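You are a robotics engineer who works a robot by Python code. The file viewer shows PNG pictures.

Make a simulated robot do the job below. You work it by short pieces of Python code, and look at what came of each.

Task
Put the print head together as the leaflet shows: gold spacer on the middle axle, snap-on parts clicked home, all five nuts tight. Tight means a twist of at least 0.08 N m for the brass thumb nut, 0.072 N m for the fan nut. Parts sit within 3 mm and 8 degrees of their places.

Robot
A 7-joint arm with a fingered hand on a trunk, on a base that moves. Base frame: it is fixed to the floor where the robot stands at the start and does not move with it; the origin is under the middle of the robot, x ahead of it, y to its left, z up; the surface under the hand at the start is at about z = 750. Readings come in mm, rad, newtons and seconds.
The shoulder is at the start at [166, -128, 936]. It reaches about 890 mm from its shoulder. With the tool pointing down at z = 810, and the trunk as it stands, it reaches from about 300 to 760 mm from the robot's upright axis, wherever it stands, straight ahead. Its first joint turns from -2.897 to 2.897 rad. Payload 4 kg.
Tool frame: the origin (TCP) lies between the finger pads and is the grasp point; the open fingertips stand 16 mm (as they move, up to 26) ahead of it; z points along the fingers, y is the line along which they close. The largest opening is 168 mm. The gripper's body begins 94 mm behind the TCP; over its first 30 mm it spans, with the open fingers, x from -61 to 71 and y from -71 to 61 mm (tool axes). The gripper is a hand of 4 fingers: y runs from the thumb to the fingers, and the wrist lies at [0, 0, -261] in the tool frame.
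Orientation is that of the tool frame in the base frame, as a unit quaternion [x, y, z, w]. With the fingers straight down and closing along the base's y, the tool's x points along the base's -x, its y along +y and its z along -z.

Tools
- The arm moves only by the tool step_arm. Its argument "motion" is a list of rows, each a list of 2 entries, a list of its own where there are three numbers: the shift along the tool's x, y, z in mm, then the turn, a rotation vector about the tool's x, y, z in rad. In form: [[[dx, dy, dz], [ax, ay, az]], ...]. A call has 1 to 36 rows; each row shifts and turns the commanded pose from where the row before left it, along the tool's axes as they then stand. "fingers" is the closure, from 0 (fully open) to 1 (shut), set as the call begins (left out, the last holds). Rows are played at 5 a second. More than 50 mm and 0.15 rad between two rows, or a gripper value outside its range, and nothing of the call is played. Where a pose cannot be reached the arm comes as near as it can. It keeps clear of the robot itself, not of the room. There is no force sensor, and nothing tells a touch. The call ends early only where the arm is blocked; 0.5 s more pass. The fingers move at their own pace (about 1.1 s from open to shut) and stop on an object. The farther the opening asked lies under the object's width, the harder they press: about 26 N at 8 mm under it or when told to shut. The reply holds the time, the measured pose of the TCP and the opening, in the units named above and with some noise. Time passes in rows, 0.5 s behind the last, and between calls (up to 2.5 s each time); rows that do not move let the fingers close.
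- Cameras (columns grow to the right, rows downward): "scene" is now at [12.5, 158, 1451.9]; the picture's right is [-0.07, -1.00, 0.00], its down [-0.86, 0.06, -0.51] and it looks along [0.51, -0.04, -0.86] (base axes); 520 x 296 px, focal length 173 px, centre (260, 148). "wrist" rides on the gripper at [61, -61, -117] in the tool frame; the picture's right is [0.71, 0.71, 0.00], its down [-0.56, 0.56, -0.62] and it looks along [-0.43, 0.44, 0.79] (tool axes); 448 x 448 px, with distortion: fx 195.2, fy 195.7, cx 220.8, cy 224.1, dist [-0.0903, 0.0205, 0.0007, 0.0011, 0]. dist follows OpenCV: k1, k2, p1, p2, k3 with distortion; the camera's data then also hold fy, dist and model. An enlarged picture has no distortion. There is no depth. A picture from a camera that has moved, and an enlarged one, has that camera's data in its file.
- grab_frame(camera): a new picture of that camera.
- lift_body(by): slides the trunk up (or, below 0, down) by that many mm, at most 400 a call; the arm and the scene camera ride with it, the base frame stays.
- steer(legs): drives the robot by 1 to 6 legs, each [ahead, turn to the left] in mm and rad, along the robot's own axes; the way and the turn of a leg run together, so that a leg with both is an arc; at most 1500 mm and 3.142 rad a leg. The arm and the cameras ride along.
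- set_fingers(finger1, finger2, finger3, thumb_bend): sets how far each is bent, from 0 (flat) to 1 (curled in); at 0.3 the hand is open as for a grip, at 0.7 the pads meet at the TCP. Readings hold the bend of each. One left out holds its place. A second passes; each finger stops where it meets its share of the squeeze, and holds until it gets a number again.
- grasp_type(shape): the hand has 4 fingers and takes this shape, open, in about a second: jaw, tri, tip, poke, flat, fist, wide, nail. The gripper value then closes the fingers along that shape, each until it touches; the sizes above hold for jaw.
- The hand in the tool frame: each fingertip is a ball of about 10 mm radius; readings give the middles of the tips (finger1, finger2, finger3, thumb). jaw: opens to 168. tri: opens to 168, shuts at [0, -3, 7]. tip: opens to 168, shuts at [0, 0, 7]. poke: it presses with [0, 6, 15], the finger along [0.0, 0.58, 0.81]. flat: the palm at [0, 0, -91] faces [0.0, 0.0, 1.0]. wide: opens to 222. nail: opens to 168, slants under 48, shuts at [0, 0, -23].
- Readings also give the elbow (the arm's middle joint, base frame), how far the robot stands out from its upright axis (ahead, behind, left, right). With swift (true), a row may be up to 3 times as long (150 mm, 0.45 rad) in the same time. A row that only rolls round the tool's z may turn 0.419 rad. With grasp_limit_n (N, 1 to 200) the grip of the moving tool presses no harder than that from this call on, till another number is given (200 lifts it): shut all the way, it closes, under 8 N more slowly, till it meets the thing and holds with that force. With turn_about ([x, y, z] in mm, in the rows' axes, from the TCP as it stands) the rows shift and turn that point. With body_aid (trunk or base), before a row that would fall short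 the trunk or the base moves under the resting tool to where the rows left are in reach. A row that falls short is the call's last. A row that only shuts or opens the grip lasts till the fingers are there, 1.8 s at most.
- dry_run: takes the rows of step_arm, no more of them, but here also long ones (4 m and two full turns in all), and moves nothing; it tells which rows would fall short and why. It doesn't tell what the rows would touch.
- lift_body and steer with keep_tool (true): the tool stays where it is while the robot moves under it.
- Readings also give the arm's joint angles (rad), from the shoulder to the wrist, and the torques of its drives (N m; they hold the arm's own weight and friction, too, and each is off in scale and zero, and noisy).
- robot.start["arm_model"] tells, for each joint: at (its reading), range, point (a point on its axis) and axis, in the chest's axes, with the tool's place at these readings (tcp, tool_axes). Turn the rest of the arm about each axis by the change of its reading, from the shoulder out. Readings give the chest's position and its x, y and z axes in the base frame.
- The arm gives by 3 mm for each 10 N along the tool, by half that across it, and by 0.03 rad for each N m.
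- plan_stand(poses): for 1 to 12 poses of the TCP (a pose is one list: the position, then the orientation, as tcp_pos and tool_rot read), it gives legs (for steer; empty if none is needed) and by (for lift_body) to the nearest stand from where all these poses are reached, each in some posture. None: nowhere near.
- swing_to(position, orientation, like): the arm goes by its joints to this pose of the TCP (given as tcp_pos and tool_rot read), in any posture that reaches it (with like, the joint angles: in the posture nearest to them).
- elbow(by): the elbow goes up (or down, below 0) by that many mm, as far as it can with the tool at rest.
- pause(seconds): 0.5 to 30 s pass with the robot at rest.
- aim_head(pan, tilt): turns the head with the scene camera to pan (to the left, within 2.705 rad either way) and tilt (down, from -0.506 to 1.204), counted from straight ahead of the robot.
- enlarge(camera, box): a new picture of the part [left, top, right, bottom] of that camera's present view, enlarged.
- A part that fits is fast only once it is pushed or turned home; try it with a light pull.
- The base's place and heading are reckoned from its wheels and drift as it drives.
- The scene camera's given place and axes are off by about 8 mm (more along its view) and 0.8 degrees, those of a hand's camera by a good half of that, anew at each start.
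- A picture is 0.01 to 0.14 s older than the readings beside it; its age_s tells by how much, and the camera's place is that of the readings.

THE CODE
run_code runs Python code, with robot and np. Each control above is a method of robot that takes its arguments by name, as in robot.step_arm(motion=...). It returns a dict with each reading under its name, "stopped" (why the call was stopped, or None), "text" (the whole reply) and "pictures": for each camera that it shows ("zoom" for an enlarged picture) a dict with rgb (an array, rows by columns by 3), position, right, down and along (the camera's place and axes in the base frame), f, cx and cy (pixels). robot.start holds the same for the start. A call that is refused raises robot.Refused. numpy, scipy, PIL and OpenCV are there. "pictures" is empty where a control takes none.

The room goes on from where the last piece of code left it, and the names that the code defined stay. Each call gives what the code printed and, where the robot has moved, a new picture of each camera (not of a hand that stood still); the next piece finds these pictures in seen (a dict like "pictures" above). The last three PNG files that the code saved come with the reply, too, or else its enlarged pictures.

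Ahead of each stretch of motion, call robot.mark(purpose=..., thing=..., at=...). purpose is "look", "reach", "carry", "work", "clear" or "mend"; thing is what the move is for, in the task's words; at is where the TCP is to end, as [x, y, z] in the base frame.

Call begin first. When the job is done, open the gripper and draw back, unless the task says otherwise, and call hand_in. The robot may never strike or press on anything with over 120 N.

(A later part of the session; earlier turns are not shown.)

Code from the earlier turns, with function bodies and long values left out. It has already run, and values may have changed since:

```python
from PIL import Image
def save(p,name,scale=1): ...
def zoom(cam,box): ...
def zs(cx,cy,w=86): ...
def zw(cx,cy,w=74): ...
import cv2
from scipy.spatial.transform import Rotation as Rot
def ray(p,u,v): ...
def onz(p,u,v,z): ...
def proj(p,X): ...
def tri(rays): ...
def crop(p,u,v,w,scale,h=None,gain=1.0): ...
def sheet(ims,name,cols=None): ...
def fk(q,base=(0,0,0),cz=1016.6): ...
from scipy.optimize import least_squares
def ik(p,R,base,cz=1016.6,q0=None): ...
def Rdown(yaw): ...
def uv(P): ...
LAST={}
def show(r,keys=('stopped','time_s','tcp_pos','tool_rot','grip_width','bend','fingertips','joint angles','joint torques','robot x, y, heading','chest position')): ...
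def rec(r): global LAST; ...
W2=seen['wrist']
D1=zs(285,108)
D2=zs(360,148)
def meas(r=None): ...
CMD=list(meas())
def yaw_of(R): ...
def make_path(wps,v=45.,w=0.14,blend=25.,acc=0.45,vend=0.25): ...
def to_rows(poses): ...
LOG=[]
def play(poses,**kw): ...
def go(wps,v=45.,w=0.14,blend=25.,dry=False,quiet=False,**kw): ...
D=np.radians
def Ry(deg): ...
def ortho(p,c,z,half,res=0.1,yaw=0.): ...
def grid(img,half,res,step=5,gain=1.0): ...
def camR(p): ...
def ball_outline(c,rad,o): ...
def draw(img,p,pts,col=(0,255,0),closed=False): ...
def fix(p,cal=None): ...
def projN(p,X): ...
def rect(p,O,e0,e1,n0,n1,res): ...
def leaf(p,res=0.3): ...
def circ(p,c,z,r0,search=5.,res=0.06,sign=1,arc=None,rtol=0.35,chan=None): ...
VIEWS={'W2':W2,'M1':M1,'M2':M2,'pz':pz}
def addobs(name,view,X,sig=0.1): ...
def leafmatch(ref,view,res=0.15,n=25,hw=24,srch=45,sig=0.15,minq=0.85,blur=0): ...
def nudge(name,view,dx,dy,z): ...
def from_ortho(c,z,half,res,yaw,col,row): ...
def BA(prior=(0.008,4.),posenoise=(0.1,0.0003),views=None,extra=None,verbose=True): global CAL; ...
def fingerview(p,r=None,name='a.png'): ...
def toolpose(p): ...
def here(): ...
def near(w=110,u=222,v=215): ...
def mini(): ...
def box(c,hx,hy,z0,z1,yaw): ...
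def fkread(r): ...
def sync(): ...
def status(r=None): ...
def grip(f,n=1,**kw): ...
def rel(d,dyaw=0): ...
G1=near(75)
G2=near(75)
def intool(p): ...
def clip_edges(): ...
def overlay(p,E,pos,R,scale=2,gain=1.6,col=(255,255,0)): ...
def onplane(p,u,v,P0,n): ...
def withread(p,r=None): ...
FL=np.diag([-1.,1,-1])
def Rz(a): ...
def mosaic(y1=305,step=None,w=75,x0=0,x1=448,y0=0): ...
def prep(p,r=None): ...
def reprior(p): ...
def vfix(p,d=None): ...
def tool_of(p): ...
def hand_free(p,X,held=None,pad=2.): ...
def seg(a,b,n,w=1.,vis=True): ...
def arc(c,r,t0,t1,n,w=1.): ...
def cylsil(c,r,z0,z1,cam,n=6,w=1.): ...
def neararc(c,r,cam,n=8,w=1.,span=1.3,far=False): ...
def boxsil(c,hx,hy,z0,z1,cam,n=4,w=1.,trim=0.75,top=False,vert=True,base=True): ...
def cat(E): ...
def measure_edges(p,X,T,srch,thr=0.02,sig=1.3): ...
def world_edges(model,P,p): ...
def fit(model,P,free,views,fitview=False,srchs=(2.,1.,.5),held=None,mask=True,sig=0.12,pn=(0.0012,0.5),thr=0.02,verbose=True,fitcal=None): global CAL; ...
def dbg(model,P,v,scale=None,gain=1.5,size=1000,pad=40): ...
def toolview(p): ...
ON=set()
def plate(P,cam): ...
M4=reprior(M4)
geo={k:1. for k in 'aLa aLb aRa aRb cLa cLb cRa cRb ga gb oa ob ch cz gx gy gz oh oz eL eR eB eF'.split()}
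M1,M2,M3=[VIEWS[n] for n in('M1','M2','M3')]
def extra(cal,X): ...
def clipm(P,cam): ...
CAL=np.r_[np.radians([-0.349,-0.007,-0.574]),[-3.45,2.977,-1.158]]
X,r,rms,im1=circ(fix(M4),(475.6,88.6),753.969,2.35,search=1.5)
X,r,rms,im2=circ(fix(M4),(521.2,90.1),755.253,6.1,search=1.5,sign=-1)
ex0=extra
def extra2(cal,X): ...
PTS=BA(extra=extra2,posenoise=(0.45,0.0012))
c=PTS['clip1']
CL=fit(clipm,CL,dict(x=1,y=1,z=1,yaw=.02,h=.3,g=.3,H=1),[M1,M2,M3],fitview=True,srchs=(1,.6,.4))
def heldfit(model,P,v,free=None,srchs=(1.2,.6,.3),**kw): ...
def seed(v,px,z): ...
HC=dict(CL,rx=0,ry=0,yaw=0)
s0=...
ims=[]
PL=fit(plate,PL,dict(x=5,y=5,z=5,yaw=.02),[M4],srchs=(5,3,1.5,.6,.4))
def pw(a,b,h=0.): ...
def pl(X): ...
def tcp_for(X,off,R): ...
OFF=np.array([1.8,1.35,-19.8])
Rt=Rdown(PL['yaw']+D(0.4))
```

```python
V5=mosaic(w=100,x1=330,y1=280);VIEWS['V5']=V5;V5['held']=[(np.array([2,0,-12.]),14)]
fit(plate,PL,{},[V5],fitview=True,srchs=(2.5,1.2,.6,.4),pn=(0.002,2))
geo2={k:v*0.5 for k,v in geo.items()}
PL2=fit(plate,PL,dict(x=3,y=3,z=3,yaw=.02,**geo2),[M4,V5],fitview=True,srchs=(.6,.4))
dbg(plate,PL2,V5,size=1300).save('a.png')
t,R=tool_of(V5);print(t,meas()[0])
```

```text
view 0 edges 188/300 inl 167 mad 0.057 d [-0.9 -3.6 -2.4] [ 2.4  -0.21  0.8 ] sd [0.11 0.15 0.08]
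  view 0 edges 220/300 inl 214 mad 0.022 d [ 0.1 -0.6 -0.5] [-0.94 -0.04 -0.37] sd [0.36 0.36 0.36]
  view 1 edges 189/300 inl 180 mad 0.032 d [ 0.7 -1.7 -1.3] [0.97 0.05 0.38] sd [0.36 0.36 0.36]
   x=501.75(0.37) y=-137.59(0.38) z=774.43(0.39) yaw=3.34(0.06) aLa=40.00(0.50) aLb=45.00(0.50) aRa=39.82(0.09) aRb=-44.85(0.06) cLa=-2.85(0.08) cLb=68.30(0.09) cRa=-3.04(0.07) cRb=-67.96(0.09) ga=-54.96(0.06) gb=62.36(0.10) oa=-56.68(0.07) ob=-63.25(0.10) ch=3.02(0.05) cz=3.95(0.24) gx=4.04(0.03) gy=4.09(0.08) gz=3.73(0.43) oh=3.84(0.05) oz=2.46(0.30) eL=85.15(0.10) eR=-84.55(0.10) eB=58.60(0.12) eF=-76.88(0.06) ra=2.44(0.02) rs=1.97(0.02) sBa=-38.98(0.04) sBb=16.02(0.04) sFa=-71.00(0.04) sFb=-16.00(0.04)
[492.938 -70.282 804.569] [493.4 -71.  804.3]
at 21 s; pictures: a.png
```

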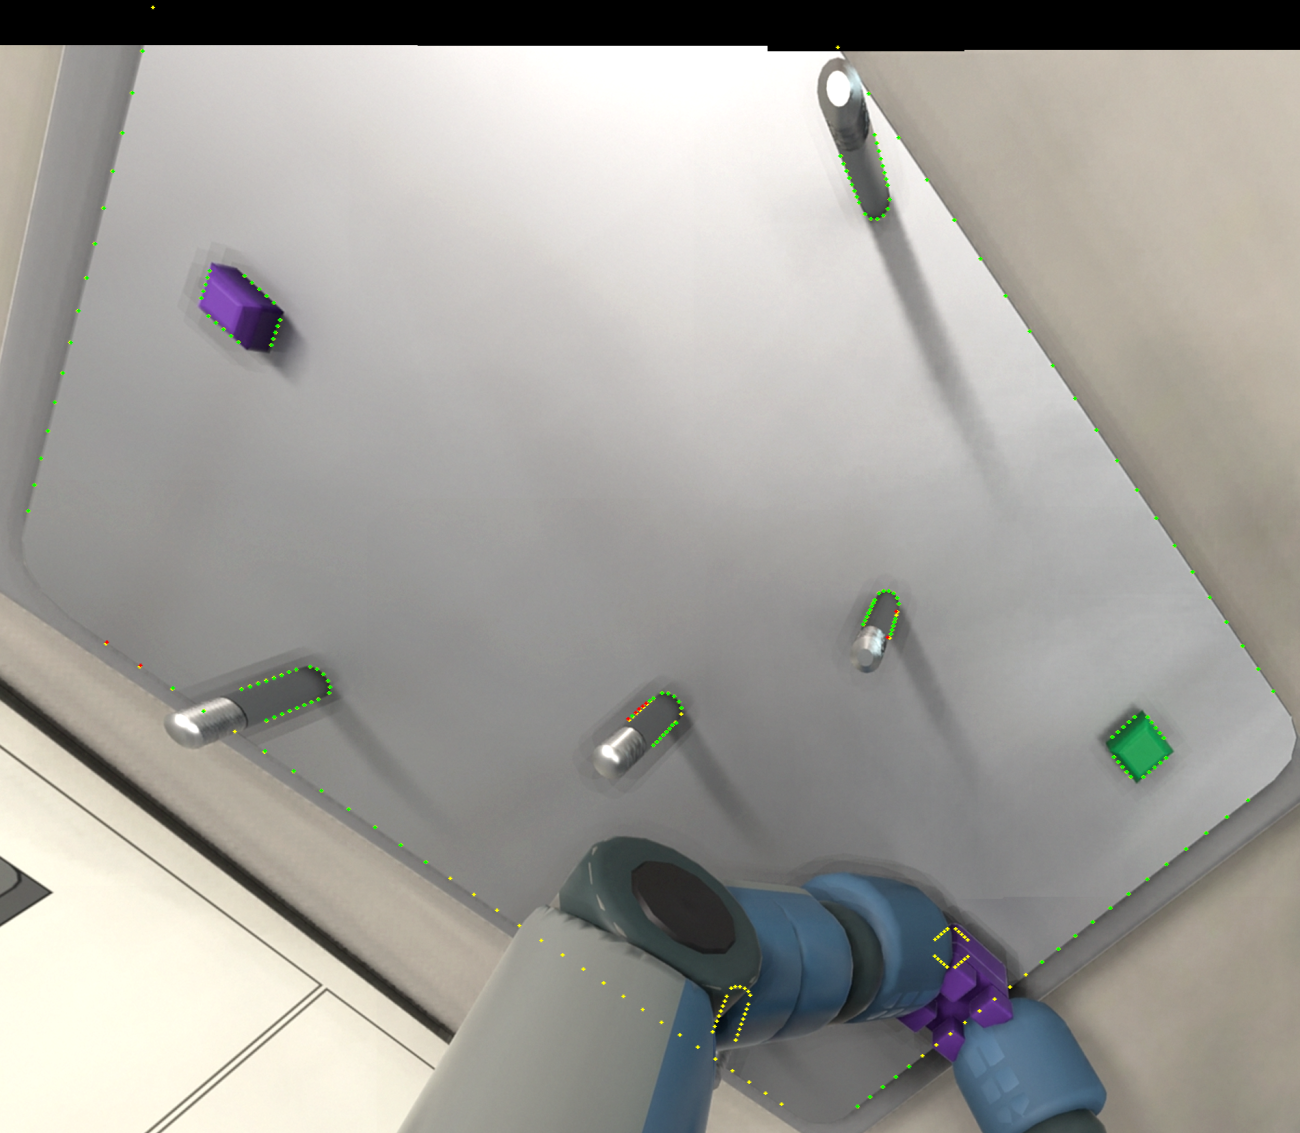

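```python
CALP=CAL.copy();CALS=np.r_[np.radians([.15,.2,.17]),[1.2,1.2,1.2]]
PL=fit(plate,PL2,dict(x=3,y=3,z=3,yaw=.02,**geo2),[M4,V5],fitview=True,srchs=(.6,.4),pn=(0.0015,0.8),fitcal=lambda c:(c-CALP)/CALS)
HC,tv=heldfit(clipm,dict(HC,x=2,y=1.5,z=-4.3),V5,free=dict(x=3,y=3,z=3,yaw=.1,rx=.015,ry=.03),srchs=(1.2,.6,.3))
def held_pt(H,loc):
    return np.array([H['x'],H['y'],H['z']])+Rot.from_euler('xyz',[H.get('rx',0),H.get('ry',0),H['yaw']]).as_matrix()@np.array(loc,float)
def where(v,off):
    t,R=tool_of(v);return pl(t+R@FL@np.array(off,float))
OFF=held_pt(HC,(0,0,-HC['H']));print(OFF,where(V5,OFF),'stud',PL['cLa'],PL['cLb'])
t,R=tool_of(V5);print('tilt',R[:2,2],'yaw',np.degrees(yaw_of(R)-PL['yaw']+HC['yaw']))
print(np.array(seen['scene']['position']));u=proj(seen['scene'],pw(-3,68,5));save(zs(u[0],u[1],30),'a.png',2)
```

```text
view 0 edges 218/300 inl 212 mad 0.017 d [ 0.  0. -0.] [-0.82  0.   -0.33] sd [0.57 0.57 0.56]
  view 1 edges 190/300 inl 180 mad 0.025 d [ 0.6 -0.8 -0.6] [0.85 0.01 0.36] sd [0.57 0.57 0.56]
  CAL [ 0.147 -0.236 -0.232] [-2.112  5.146  1.589] sd [0.09  0.135 0.147] [1.117 1.117 1.117]
   x=501.98(1.23) y=-138.18(1.25) z=774.59(1.22) yaw=3.30(0.19) aLa=40.00(0.50) aLb=45.00(0.50) aRa=39.93(0.10) aRb=-44.91(0.06) cLa=-2.95(0.09) cLb=68.15(0.10) cRa=-2.97(0.08) cRb=-68.04(0.10) ga=-54.96(0.06) gb=62.19(0.11) oa=-56.65(0.07) ob=-63.32(0.10) ch=3.01(0.05) cz=4.05(0.23) gx=4.02(0.04) gy=4.06(0.08) gz=3.86(0.42) oh=3.85(0.05) oz=2.43(0.29) eL=84.92(0.12) eR=-84.71(0.11) eB=58.71(0.12) eF=-76.83(0.06) ra=2.45(0.02) rs=1.97(0.02) sBa=-38.98(0.04) sBb=16.03(0.03) sFa=-71.00(0.04) sFb=-16.00(0.04)
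  view 0 edges 39/48 inl 35 mad 0.063
   x=2.09(0.28) y=0.32(0.28) z=-3.71(0.56) yaw=-0.15(0.43) rx=-0.38(0.66) ry=2.16(0.43)
[  1.504   0.22  -19.151] [-3.552 68.533 10.833] stud -2.947980841145714 68.14667976530221
tilt [0.005 0.001] yaw 0.3075716526697056
[ 191.8  398.1 1451.6]
at 21 s; pictures: a.png
```

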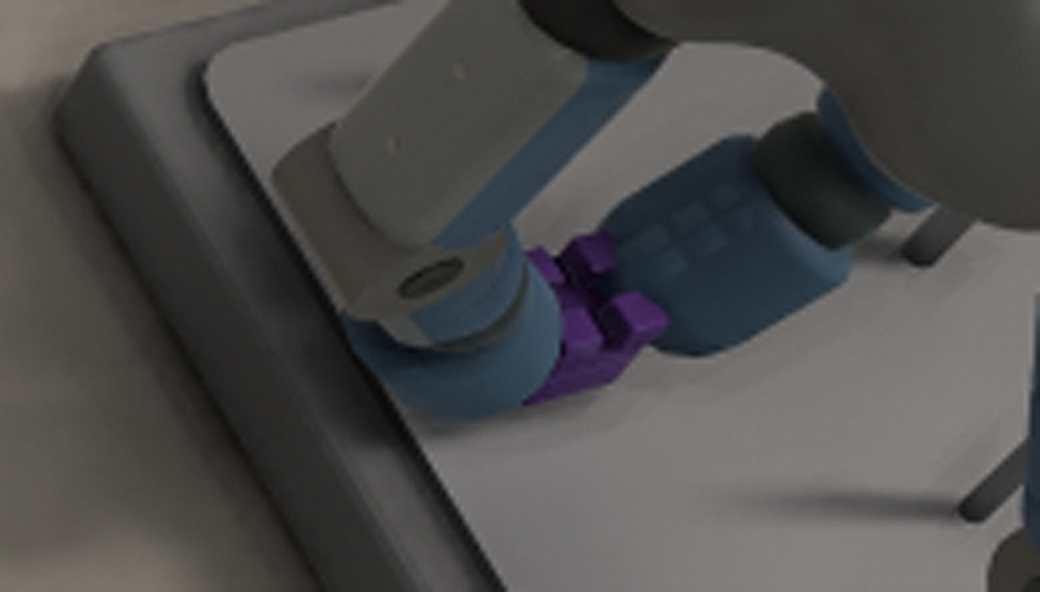

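```python
def prel(d,dyaw=0): return rel(Rz(PL['yaw'])@np.array(d,float),dyaw)
go([prel((0.55,-0.4,-4)),prel((0.55,-0.4,-10.8))],v=4,blend=2)
```

```text
t 22.9 tcp [495.  -70.5 792.1] err [ 2.   0.3 -0.1] roterr mrad [ 2. -6.  1.] yaw 3.8 w 13.8
   q [1.248, -0.885, 0.215, 2.299, -0.005, 0.625, -2.152] tau [-0.53, -0.24, -8.89, -4.74, -0.27, -0.8, -0.11] cz 1015.1 tips [-0.1, 14.0, 5.7] [-0.3, -14.2, 4.9]
at 23 s; pictures: scene, wrist
```

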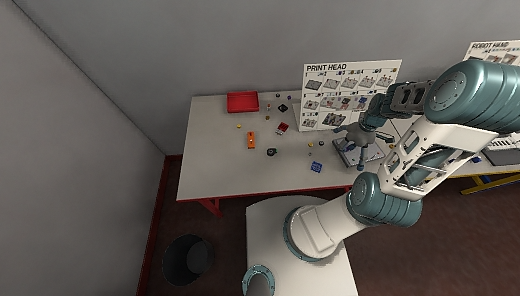

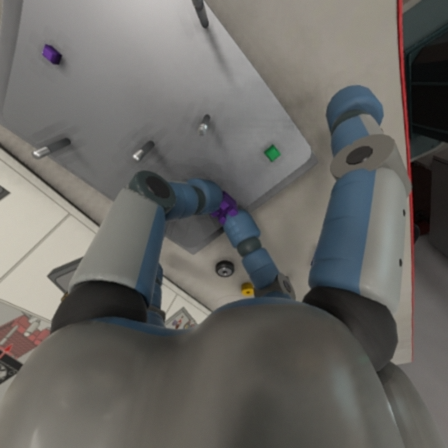

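```python
def look(w=110,x1=330,y1=280,x0=0,held=[(np.array([0,0,-12.]),14)],name=None,verbose=True,srchs=(2.5,1.2,.6,.4)):
    v=mosaic(w=w,x0=x0,x1=x1,y1=y1);v['held']=held
    fit(plate,PL,{},[v],fitview=True,srchs=srchs,pn=(0.002,2),verbose=verbose)
    if name: VIEWS[name]=v
    t,R=tool_of(v)
    if verbose: print('  tool in plate',pl(t).round(2),'tilt mrad',(1000*Rz(PL['yaw']).T@R[:,2])[:2].round(1),'yaw %.2f'%np.degrees(yaw_of(R)-PL['yaw']),'true-read',(t-meas()[0]).round(1))
    return v
def pic(p,gain=1.6,size=800): return Image.fromarray(np.clip(p['rgb']*gain,0,255).astype(np.uint8)).resize((size,int(size*p['rgb'].shape[0]/p['rgb'].shape[1])),Image.BICUBIC)
ON.add('cL')
v=look(name='V6');g=near(75)
HC,tv=heldfit(clipm,HC,g,free=dict(x=3,y=3,z=3,yaw=.1,rx=.015,ry=.03))
OFF=held_pt(HC,(0,0,-HC['H']));print(OFF,where(v,OFF))
sheet([pic(g),pic(zs(u[0],u[1],30))],'a.png')
```

```text
view 0 edges 188/280 inl 177 mad 0.033 d [ 1.  -0.1  0.5] [ 0.24  0.06 -0.97] sd [0.09 0.13 0.07]
  tool in plate [-4.5  67.9  18.72] tilt mrad [4.8 1. ] yaw 0.42 true-read [-1.4 -0.1  1.2]
  view 0 edges 39/48 inl 37 mad 0.046
   x=1.99(0.26) y=0.62(0.26) z=-4.02(0.52) yaw=-0.53(0.38) rx=-0.24(0.60) ry=0.89(0.39)
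[  1.751   0.558 -19.472] [-2.657 68.493 -0.739]
at 23 s; pictures: a.png
```

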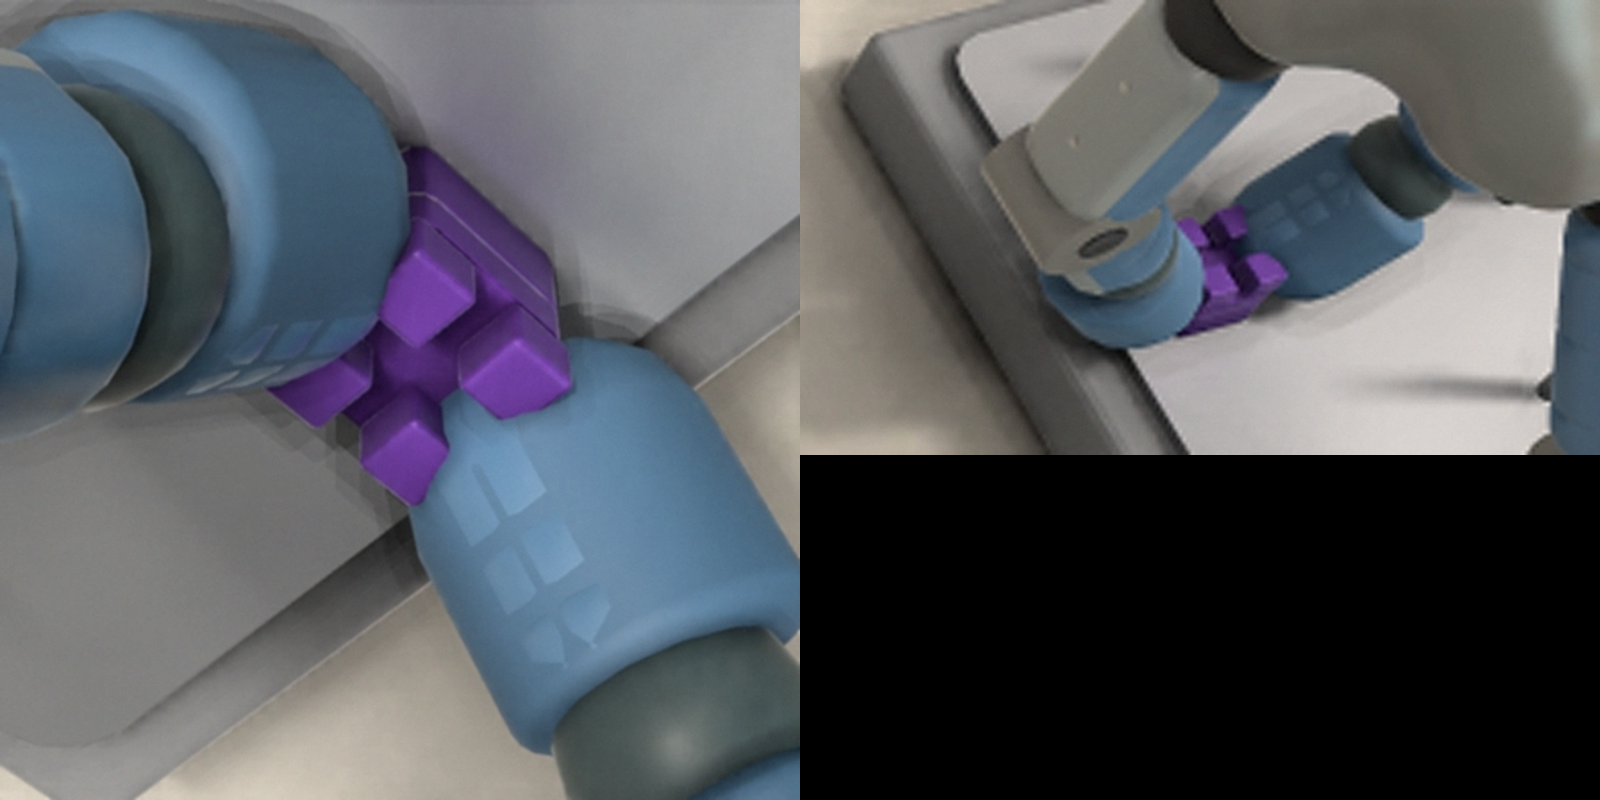

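```python
def jac(q):
    base=LAST['robot x, y, heading'];p,R,pts=fk(np.array(q),(0,0,base[2]));J=np.zeros((6,7))
    for i in range(7):
        q2=np.array(q,float);q2[i]+=1e-5;p2,R2,_=fk(q2,(0,0,base[2]));J[:3,i]=(p2-p)/1e-5/1000;J[3:,i]=Rot.from_matrix(R2@R.T).as_rotvec()/1e-5
    return J
def force(tau0,r=None):
    """force that the hand puts on the world, from the change of the drive torques"""
    r=r or LAST;J=jac(r['joint angles']);d=np.array(r['joint torques'])-tau0;w=np.array([1,1,1,1.3,4,4,5.])
    return np.linalg.lstsq((J[:3].T*w[:,None])[:6],(d*w)[:6],rcond=None)[0]
tau0=np.array(LOG[-2][5])
print(force(tau0))
robot.mark(purpose='work',thing='purple clip',at=list(CMD[0]+[0,0,-1]))
go([rel((0,0,-4.5))],v=2.5);print('F',force(tau0))
v=look();g=near(75)
H_,tv=heldfit(clipm,HC,g,free=dict(x=3,y=3,z=3,yaw=.1,rx=.015,ry=.03))
print(where(v,held_pt(H_,(0,0,-HC['H']))));pic(g).save('a.png')
```

```text
[ 2.444 -0.495 -2.185]
t 23.8 tcp [495.4 -70.6 791.9] err [2.4 0.2 4.2] roterr mrad [ 2. -6.  1.] yaw 3.8 w 14.1
   q [1.248, -0.883, 0.222, 2.299, -0.007, 0.62, -2.152] tau [-0.78, -0.65, -7.08, -3.52, 0.03, -1.09, -0.02] cz 1016.0 tips [-0.1, 14.0, 5.7] [-0.3, -14.2, 4.9]
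F [  3.     -1.667 -10.069]
  view 0 edges 187/280 inl 178 mad 0.035 d [ 0.4 -0.3 -0.1] [ 0.71 -0.68  0.23] sd [0.09 0.12 0.07]
  tool in plate [-4.05 68.1  17.5 ] tilt mrad [5.6 0.7] yaw 0.43 true-read [-1.4  0.2  0.2]
  view 0 edges 39/48 inl 38 mad 0.037
   x=1.57(0.25) y=0.46(0.25) z=-2.87(0.50) yaw=-0.36(0.40) rx=-0.02(0.62) ry=0.92(0.38)
[-2.623 68.572 -0.812]
at 24 s; pictures: scene, wrist, a.png
```

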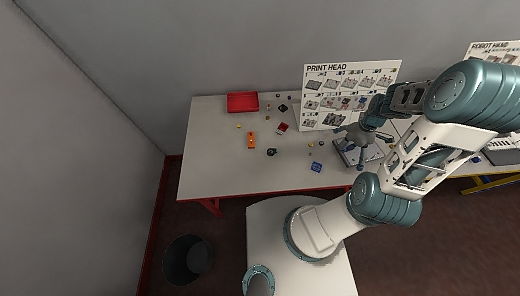

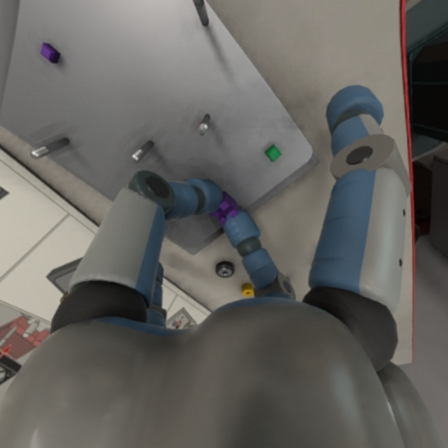

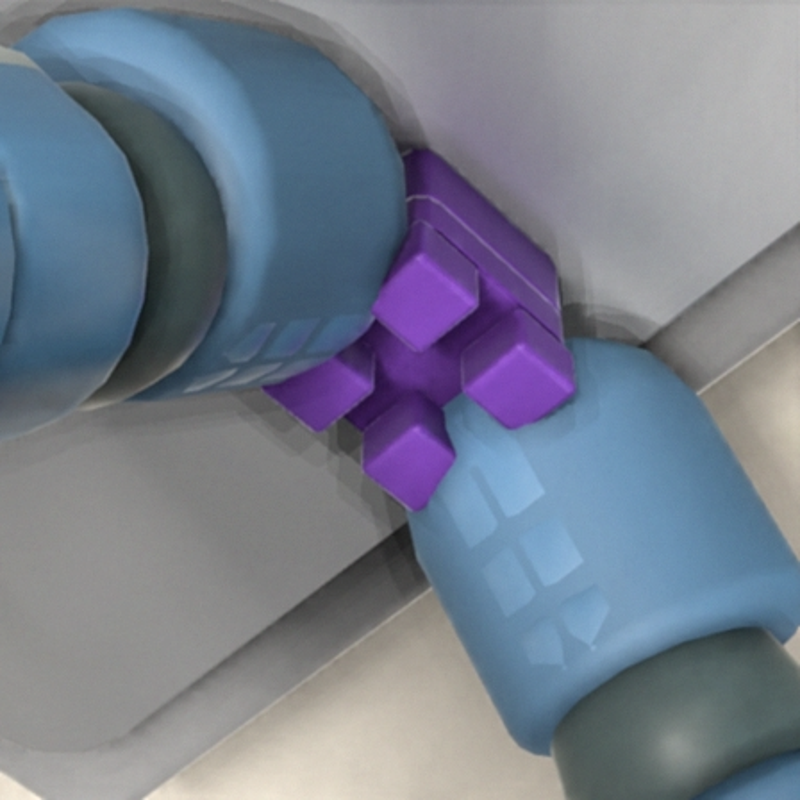

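```python
go([rel((0,0,5.7))],v=4);print('F',force(tau0))
v=look();g=near(75)
H_,tv=heldfit(clipm,H_,g,free=dict(x=3,y=3,z=3,yaw=.1,rx=.015,ry=.03))
print(where(v,held_pt(H_,(0,0,-HC['H']))))
```

```text
t 24.8 tcp [493.9 -70.3 794.1] err [0.9 0.5 0.7] roterr mrad [ 2. -2.  1.] yaw 3.8 w 14.0
   q [1.246, -0.883, 0.213, 2.3, -0.005, 0.627, -2.15] tau [-0.37, -0.87, -10.06, -5.05, -0.26, -0.81, -0.08] cz 1015.7 tips [-0.1, 14.0, 5.7] [-0.9, -13.4, 6.4]
F [ 2.368 -0.404  0.933]
  view 0 edges 186/280 inl 179 mad 0.031 d [ 0.4 -0.4  0.1] [ 0.19 -0.1   0.33] sd [0.09 0.12 0.07]
  tool in plate [-4.31 68.15 18.95] tilt mrad [3.5 1.3] yaw 0.41 true-read [-0.2 -0.1 -0.6]
  view 0 edges 38/48 inl 35 mad 0.037
   x=1.79(0.26) y=0.32(0.26) z=-4.16(0.51) yaw=-0.37(0.40) rx=0.22(0.66) ry=0.86(0.39)
[-2.686 68.569 -0.657]
at 25 s; pictures: scene, wrist, 275_zoom.png, 276_zoom.png, 277_zoom.png
```

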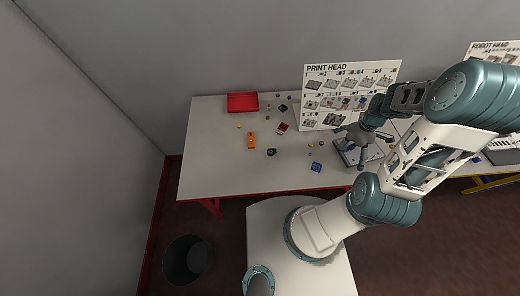

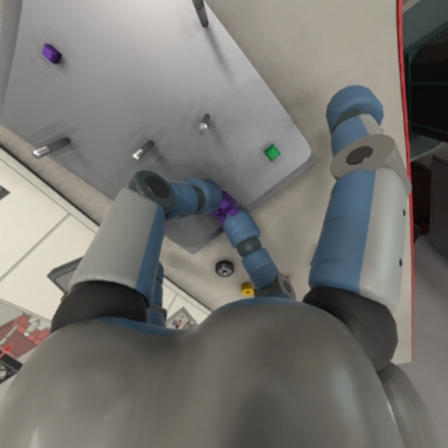

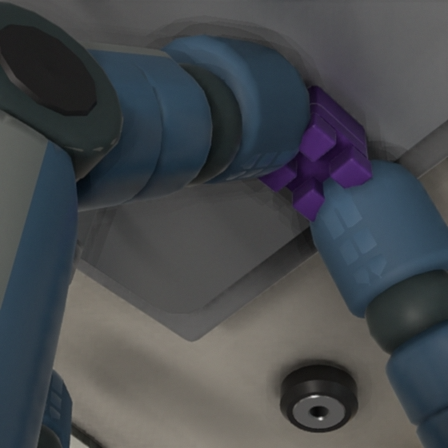

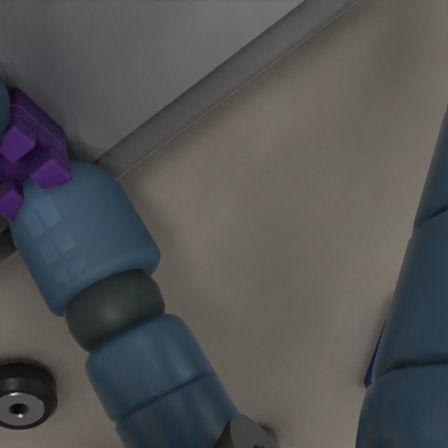

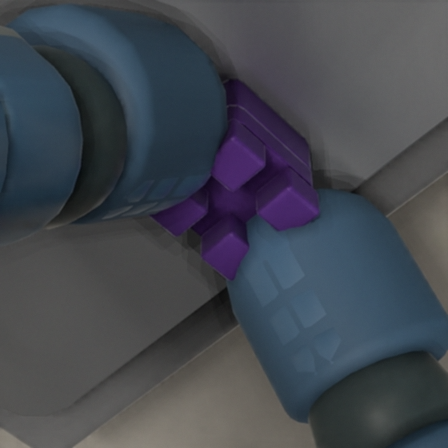

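```python
def tiny(): Image.new('RGB',(8,8)).save('z.png')
go([rel((0,0,1.8))],v=4);print('F',force(tau0))
v=look();g=near(75)
H_,tv=heldfit(clipm,H_,g,free=dict(x=3,y=3,z=3,yaw=.1,rx=.015,ry=.03))
print(where(v,held_pt(H_,(0,0,-HC['H']))));tiny()
```

```text
t 25.4 tcp [492.9 -71.3 793.2] err [-0.1 -0.5 -2. ] roterr mrad [4. 0. 1.] yaw 3.8 w 13.9
   q [1.246, -0.883, 0.209, 2.3, -0.005, 0.63, -2.15] tau [-0.2, -0.62, -11.04, -5.45, -0.26, -0.73, -0.05] cz 1016.7 tips [-0.1, 14.0, 5.7] [-0.9, -13.4, 6.4]
F [ 2.004 -0.298  4.266]
  view 0 edges 190/280 inl 178 mad 0.032 d [-0.2 -2.  -0.9] [0.34 0.68 0.52] sd [0.09 0.13 0.07]
  tool in plate [-4.54 68.19 19.7 ] tilt mrad [2.6 1.6] yaw 0.43 true-read [0.6 0.9 1.1]
  view 0 edges 36/48 inl 35 mad 0.029
   x=2.01(0.27) y=0.29(0.26) z=-4.91(0.53) yaw=-0.25(0.40) rx=0.52(0.69) ry=0.87(0.40)
[-2.707 68.67  -0.657]
at 25 s; pictures: scene, wrist, z.png
```

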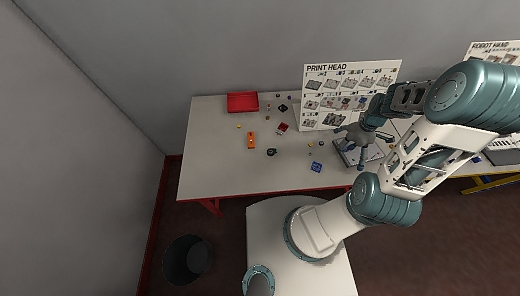

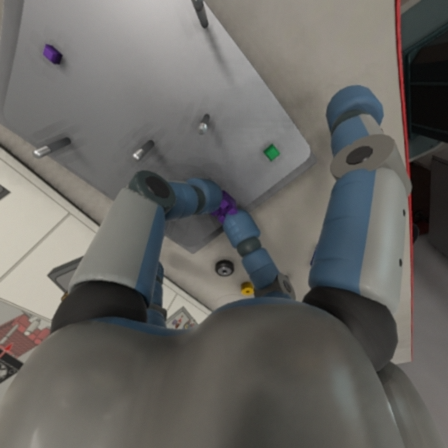

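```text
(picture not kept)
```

```python
CALP=CAL.copy()
PTS=BA(extra=lambda c,X:np.r_[extra2(c,X),(c-CALP)/np.r_[np.radians([.09,.13,.14]),[1.,1,1]]],posenoise=(0.7,0.0012));CAL_BA=CAL.copy();CAL=CALP.copy()
Lp=np.array([PTS[n] for n in PTS if n.startswith('L_')]);c0=Lp.mean(0);nrm=np.linalg.svd(Lp-c0)[2][2];nrm*=np.sign(nrm[2]);print('leaflet',c0,nrm,np.degrees(np.arcsin(nrm[2])),np.degrees(np.arctan2(-nrm[1],-nrm[0])))
print('corner',tri([ray(fix(M1),537*2,501*2),ray(fix(M2),484*2,426*2),ray(fix(M3),415*2,424*2),ray(fix(M4),773*2,945*2)]))
print('left edge',onplane(fix(M1),48*2,745*2,c0,nrm))
# scene camera correction from known points
SA=zs(290,150)
save(SA,'a.png',2.5)
known=[(D2,440,400,pw(-3,68,3)),(D2,836,296,pw(-3,-68,3)),(D2,930,448,pw(-56.7,-63.3,3)),(D2,429,274,pw(40,45,0)),(D2,686,208,pw(40,-45,0)),(D2,630,348,pw(0,0,0)),(D2,656,468,pw(-39,16,0)),(D2,72,291,PTS['wheel1']+[0,0,2.5])]
print(PTS['ynut2'],PTS['spacer1'],PTS['gh1'],PTS['wheel1'])
for n,px in dict(fwheel=(204,768)).items(): print(n,onz(fix(M1),px[0]*2,px[1]*2,761))
print('probe top',tri([ray(fix(M2),146*2,894*2),ray(fix(W2),177,258.5)]))
print('table back',onz(fix(M1),102*2,722*2,750),onz(fix(M1),277*2,866*2,750))
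```

```text
CAL [ 0.104 -0.144 -0.18 ] [-1.734  4.906  1.409] sd [0.076 0.108 0.117] [0.735 0.695 0.784] rms 0.30016685247091834 40
   W2 23 [-0.827  0.602  0.084] [0.373 0.551 0.573]
   M1 40 [ 0.186 -0.573  0.822] [ 0.062 -0.352  0.511]
   M2 21 [ 0.285  1.243 -0.361] [ 0.207  0.022 -0.7  ]
   pz 1 [-0.173 -0.15  -0.031] [-0.129  0.143  0.031]
   M3 5 [-0.066 -0.303 -0.401] [ 0.052  0.156 -0.154]
   M4 18 [ 0.115 -0.199  0.077] [-0.169 -0.373 -0.319]
leaflet [670.33   46.792 797.792] [-0.859  0.118  0.499] 29.925227090871765 -7.849064922033985
corner (array([653.911,  95.215, 750.836]), array([0.24 , 0.147, 0.343, 0.52 ]))
left edge [735.231  83.349 900.814]
[567.353  66.484 760.033] [520.     86.223 757.76 ] [475.359  84.618 757.612] [563.142  12.492 758.141]
fwheel [911.847 127.876 761.   ]
probe top (array([816.715, 196.658, 795.839]), array([0.02, 0.02]))
table back [948.926  85.021 750.   ] [963.945 204.888 750.   ]
at 25 s; pictures: a.png
```

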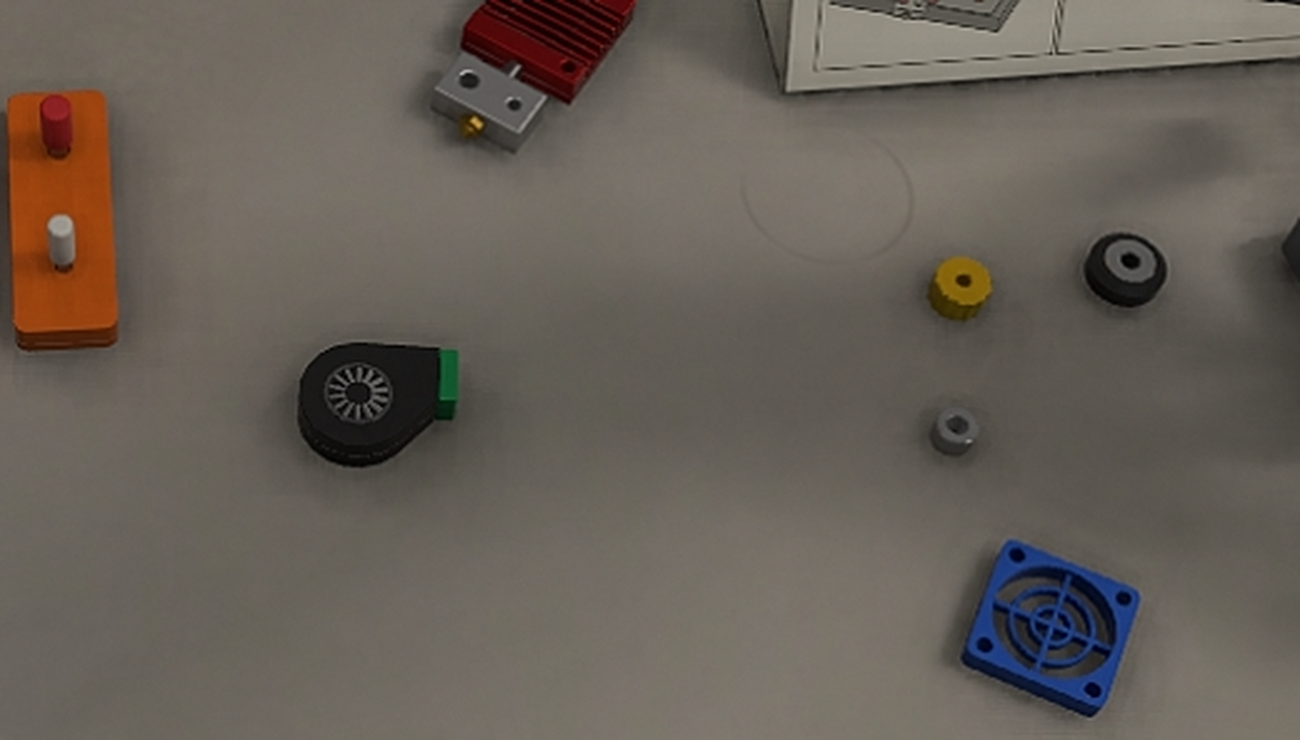

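```python
known+=[(SA,963,279,PTS['ynut2']),(SA,957,423,PTS['spacer1']),(SA,1123,598,PTS['gh1']),(SA,787,92,np.array([653.9,95.2,750.5])),(D1,543,172,np.array([911.8,127.9,761])),(D1,409,310,np.array([816.7,196.7,795.8]))]
known[7]=(SA,1130,260,np.array([563.1,12.5,761.]))
def sres(c): return np.concatenate([(proj(fix(p,c),X)-np.array([u+.5,v+.5])/2.5+.5) for p,u,v,X in known])
s=least_squares(lambda c:np.r_[sres(c)/0.7,c[:3]/0.014,c[3:]/8],np.zeros(6),loss='soft_l1');SCAL=s.x;print(np.degrees(SCAL[:3]),SCAL[3:]);print(sres(SCAL).reshape(-1,2).round(1).T)
def sfix(p): return fix(p,SCAL)
def spt(p,u,v,z,k=2.5): return onz(sfix(p),(u+.5)/k-.5,(v+.5)/k-.5,z)
SB=zs(285,108);SC=zs(245,115)
for n,p,u,v,z in [('fclip',D1,717,197,765),('fan',D1,619,361,760),('brass1',D1,388,508,762),('probe base',D1,404,407,750),('footBL',D1,754,305,752),('trayFR',D1,255,420,750),('trayBR',D1,228,117,780),('back',D1,900,103,750),('back',D1,250,141,750),('blower',SA,358,393,765),('heater',SA,58,152,760),('therm',SA,64,267,760),('guard',SA,1053,625,758),('brass2',D2,1142,339,762)]:
    X=spt(p,u,v,z);print(n,X.round(1),uv(X).round(0))
for nm,(u,v) in dict(a=(699,186),b=(726,183),c=(737,207),d=(709,210)).items(): print(spt(D1,u,v,765).round(1))
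S3=zs(320,75);save(S3,'a.png',2.5);crop(SB,287,83,50,14,gain=1.8).save('b.png');save(SC,'c.png',2.5)
```

```text
[-0.058  1.123 -0.602] [-11.818  -5.884  15.897]
[[  1.   -0.3  -0.3   1.   -0.3   0.4   0.4   0.3  -0.3  -0.2 -42.2  -4.8  -0.1  10.5]
 [  0.3   0.7   0.9  -1.1  -0.3  -1.   -0.3  -0.3   0.6   1.7 -16.   -0.2  -0.2   2. ]]
fclip [882.1  70.3 765. ] [864. 192. 765.]
fan [815.9 127.  760. ] [791. 239. 760.]
brass1 [765.6 224.  762. ] [727. 328. 762.]
probe base [819.2 203.9 750. ] [783. 315. 750.]
footBL [839.5  67.6 752. ] [822. 183. 752.]
trayFR [823.9 256.7 750. ] [780. 368. 750.]
trayBR [942.2 240.7 780. ] [900. 369. 780.]
back [931.8 -22.4 750. ] [926. 107. 750.]
back [961.1 227.8 750. ] [920. 359. 750.]
blower [565.5 260.5 765. ] [524. 336. 765.]
heater [672.6 330.1 760. ] [620. 420. 760.]
therm [630.2 336.7 760. ] [578. 421. 760.]
guard [453.   82.8 758. ] [437. 145. 758.]
brass2 [ 475.9 -307.1  762. ] [ 514. -238.  762.]
[888.9  75.1 765. ]
[888.4  64.8 765. ]
[875.7  64.7 765. ]
[876.3  75.3 765. ]
at 25 s; pictures: a.png, b.png, c.png
```

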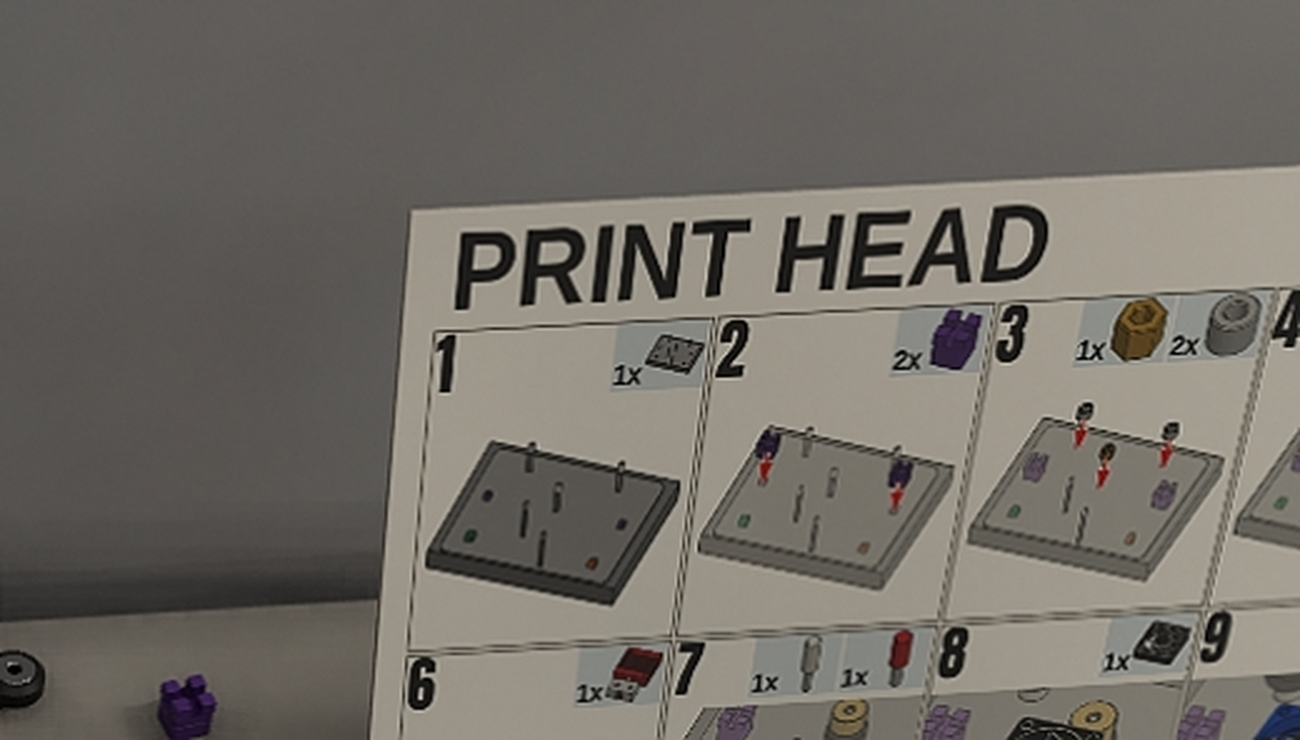

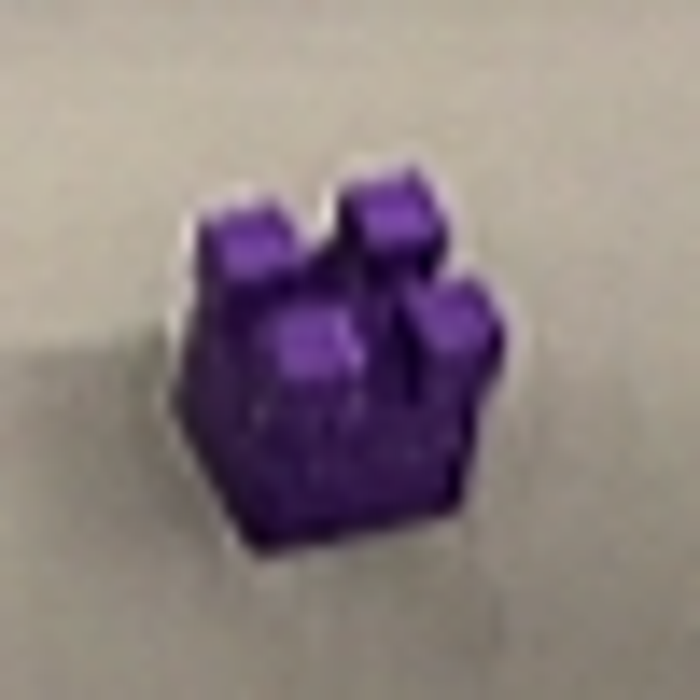

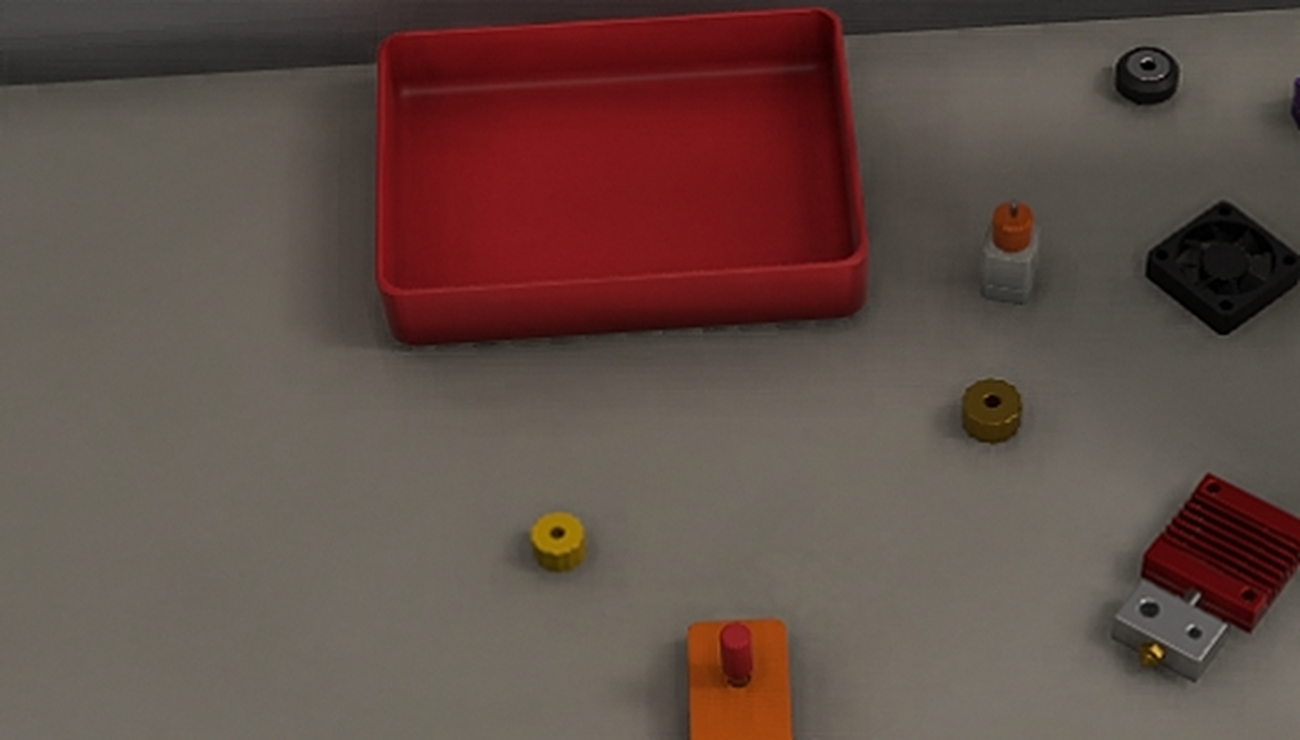

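```python
CH=np.array(LAST['chest position']);HD=np.arctan2(LAST['chest axes'][0][1],LAST['chest axes'][0][0]);print(CH,HD)
def inrobot(X): return Rz(HD).T@(np.array(X)-[CH[0],CH[1],0])
for a,b in [((1310,228),(1336,73)),((1299,487),(1268,420))]:
    X,r=tri([ray(fix(M4),a[0]*2,a[1]*2),ray(fix(M1),b[0]*2,b[1]*2)]);print(inrobot(X),r)
for z in(200,300,400): print(z,[inrobot(onz(fix(M4),u*2,v*2,z)).round() for u,v in[(1310,228),(1299,487),(1345,240),(1280,198)]])
print('top corner',uv(spt(S3,411,210,1014)),uv(onplane(sfix(S3),411/2.5,210/2.5,c0,nrm)))
Image.fromarray(np.clip(M4['rgb'][60:1300,2250:3080]*2.2,0,255).astype(np.uint8)).save('a.png')
# wrist housings in the start picture
Zs=robot.start['pictures']['scene']
q=np.array(LAST['joint angles']);p,R,pts=fk(q,(CH[0],CH[1],HD),CH[2]);print(pts)
u=proj(sfix(seen['scene']),pts[5]);Zw=sfix(zs(u[0]+10,u[1]+5,110))
img=np.clip(Zw['rgb']*1.5,0,255).astype(np.uint8);img=cv2.resize(img,None,fx=2.5,fy=2.5,interpolation=cv2.INTER_CUBIC);Z5=dict(Zw,f=Zw['f']*2.5,cx=Zw['cx']*2.5+.75,cy=Zw['cy']*2.5+.75)
for k in(3,4,5,6): draw(img,Z5,ball_outline(pts[k],50,Z5['position']))
draw(img,Z5,pts[2:],(255,0,0));Image.fromarray(img).save('b.png')
```

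```text
[ 156.4  243.9 1016.7] -0.15461081083026146
[ -92.273 -130.729  269.137] [0.392 0.392]
[-105.597  136.789  226.166] [13.349 13.349]
200 [array([-135., -111.,  200.]), array([-106.,  145.,  200.]), array([-163.,  -83.,  200.]), array([-113., -151.,  200.])]
300 [array([ -74., -139.,  300.]), array([-48.,  84., 300.]), array([ -98., -114.,  300.]), array([ -54., -174.,  300.])]
400 [array([ -13., -167.,  400.]), array([  9.,  23., 400.]), array([ -33., -146.,  400.]), array([   4., -197.,  400.])]
top corner [ 777.888  188.735 1014.   ] [ 780.591  187.431 1011.939]
[[ 215.684  234.66   857.   ]
 [ 243.775   71.039  937.   ]
 [ 243.775   71.039 1016.8  ]
 [ 321.667   26.684 1265.877]
 [ 455.545  -49.489 1116.479]
 [ 494.194  -71.078 1056.075]
 [ 494.441  -70.929  986.076]
 [ 495.163  -70.426  795.278]]
at 25 s; pictures: a.png, b.png
```

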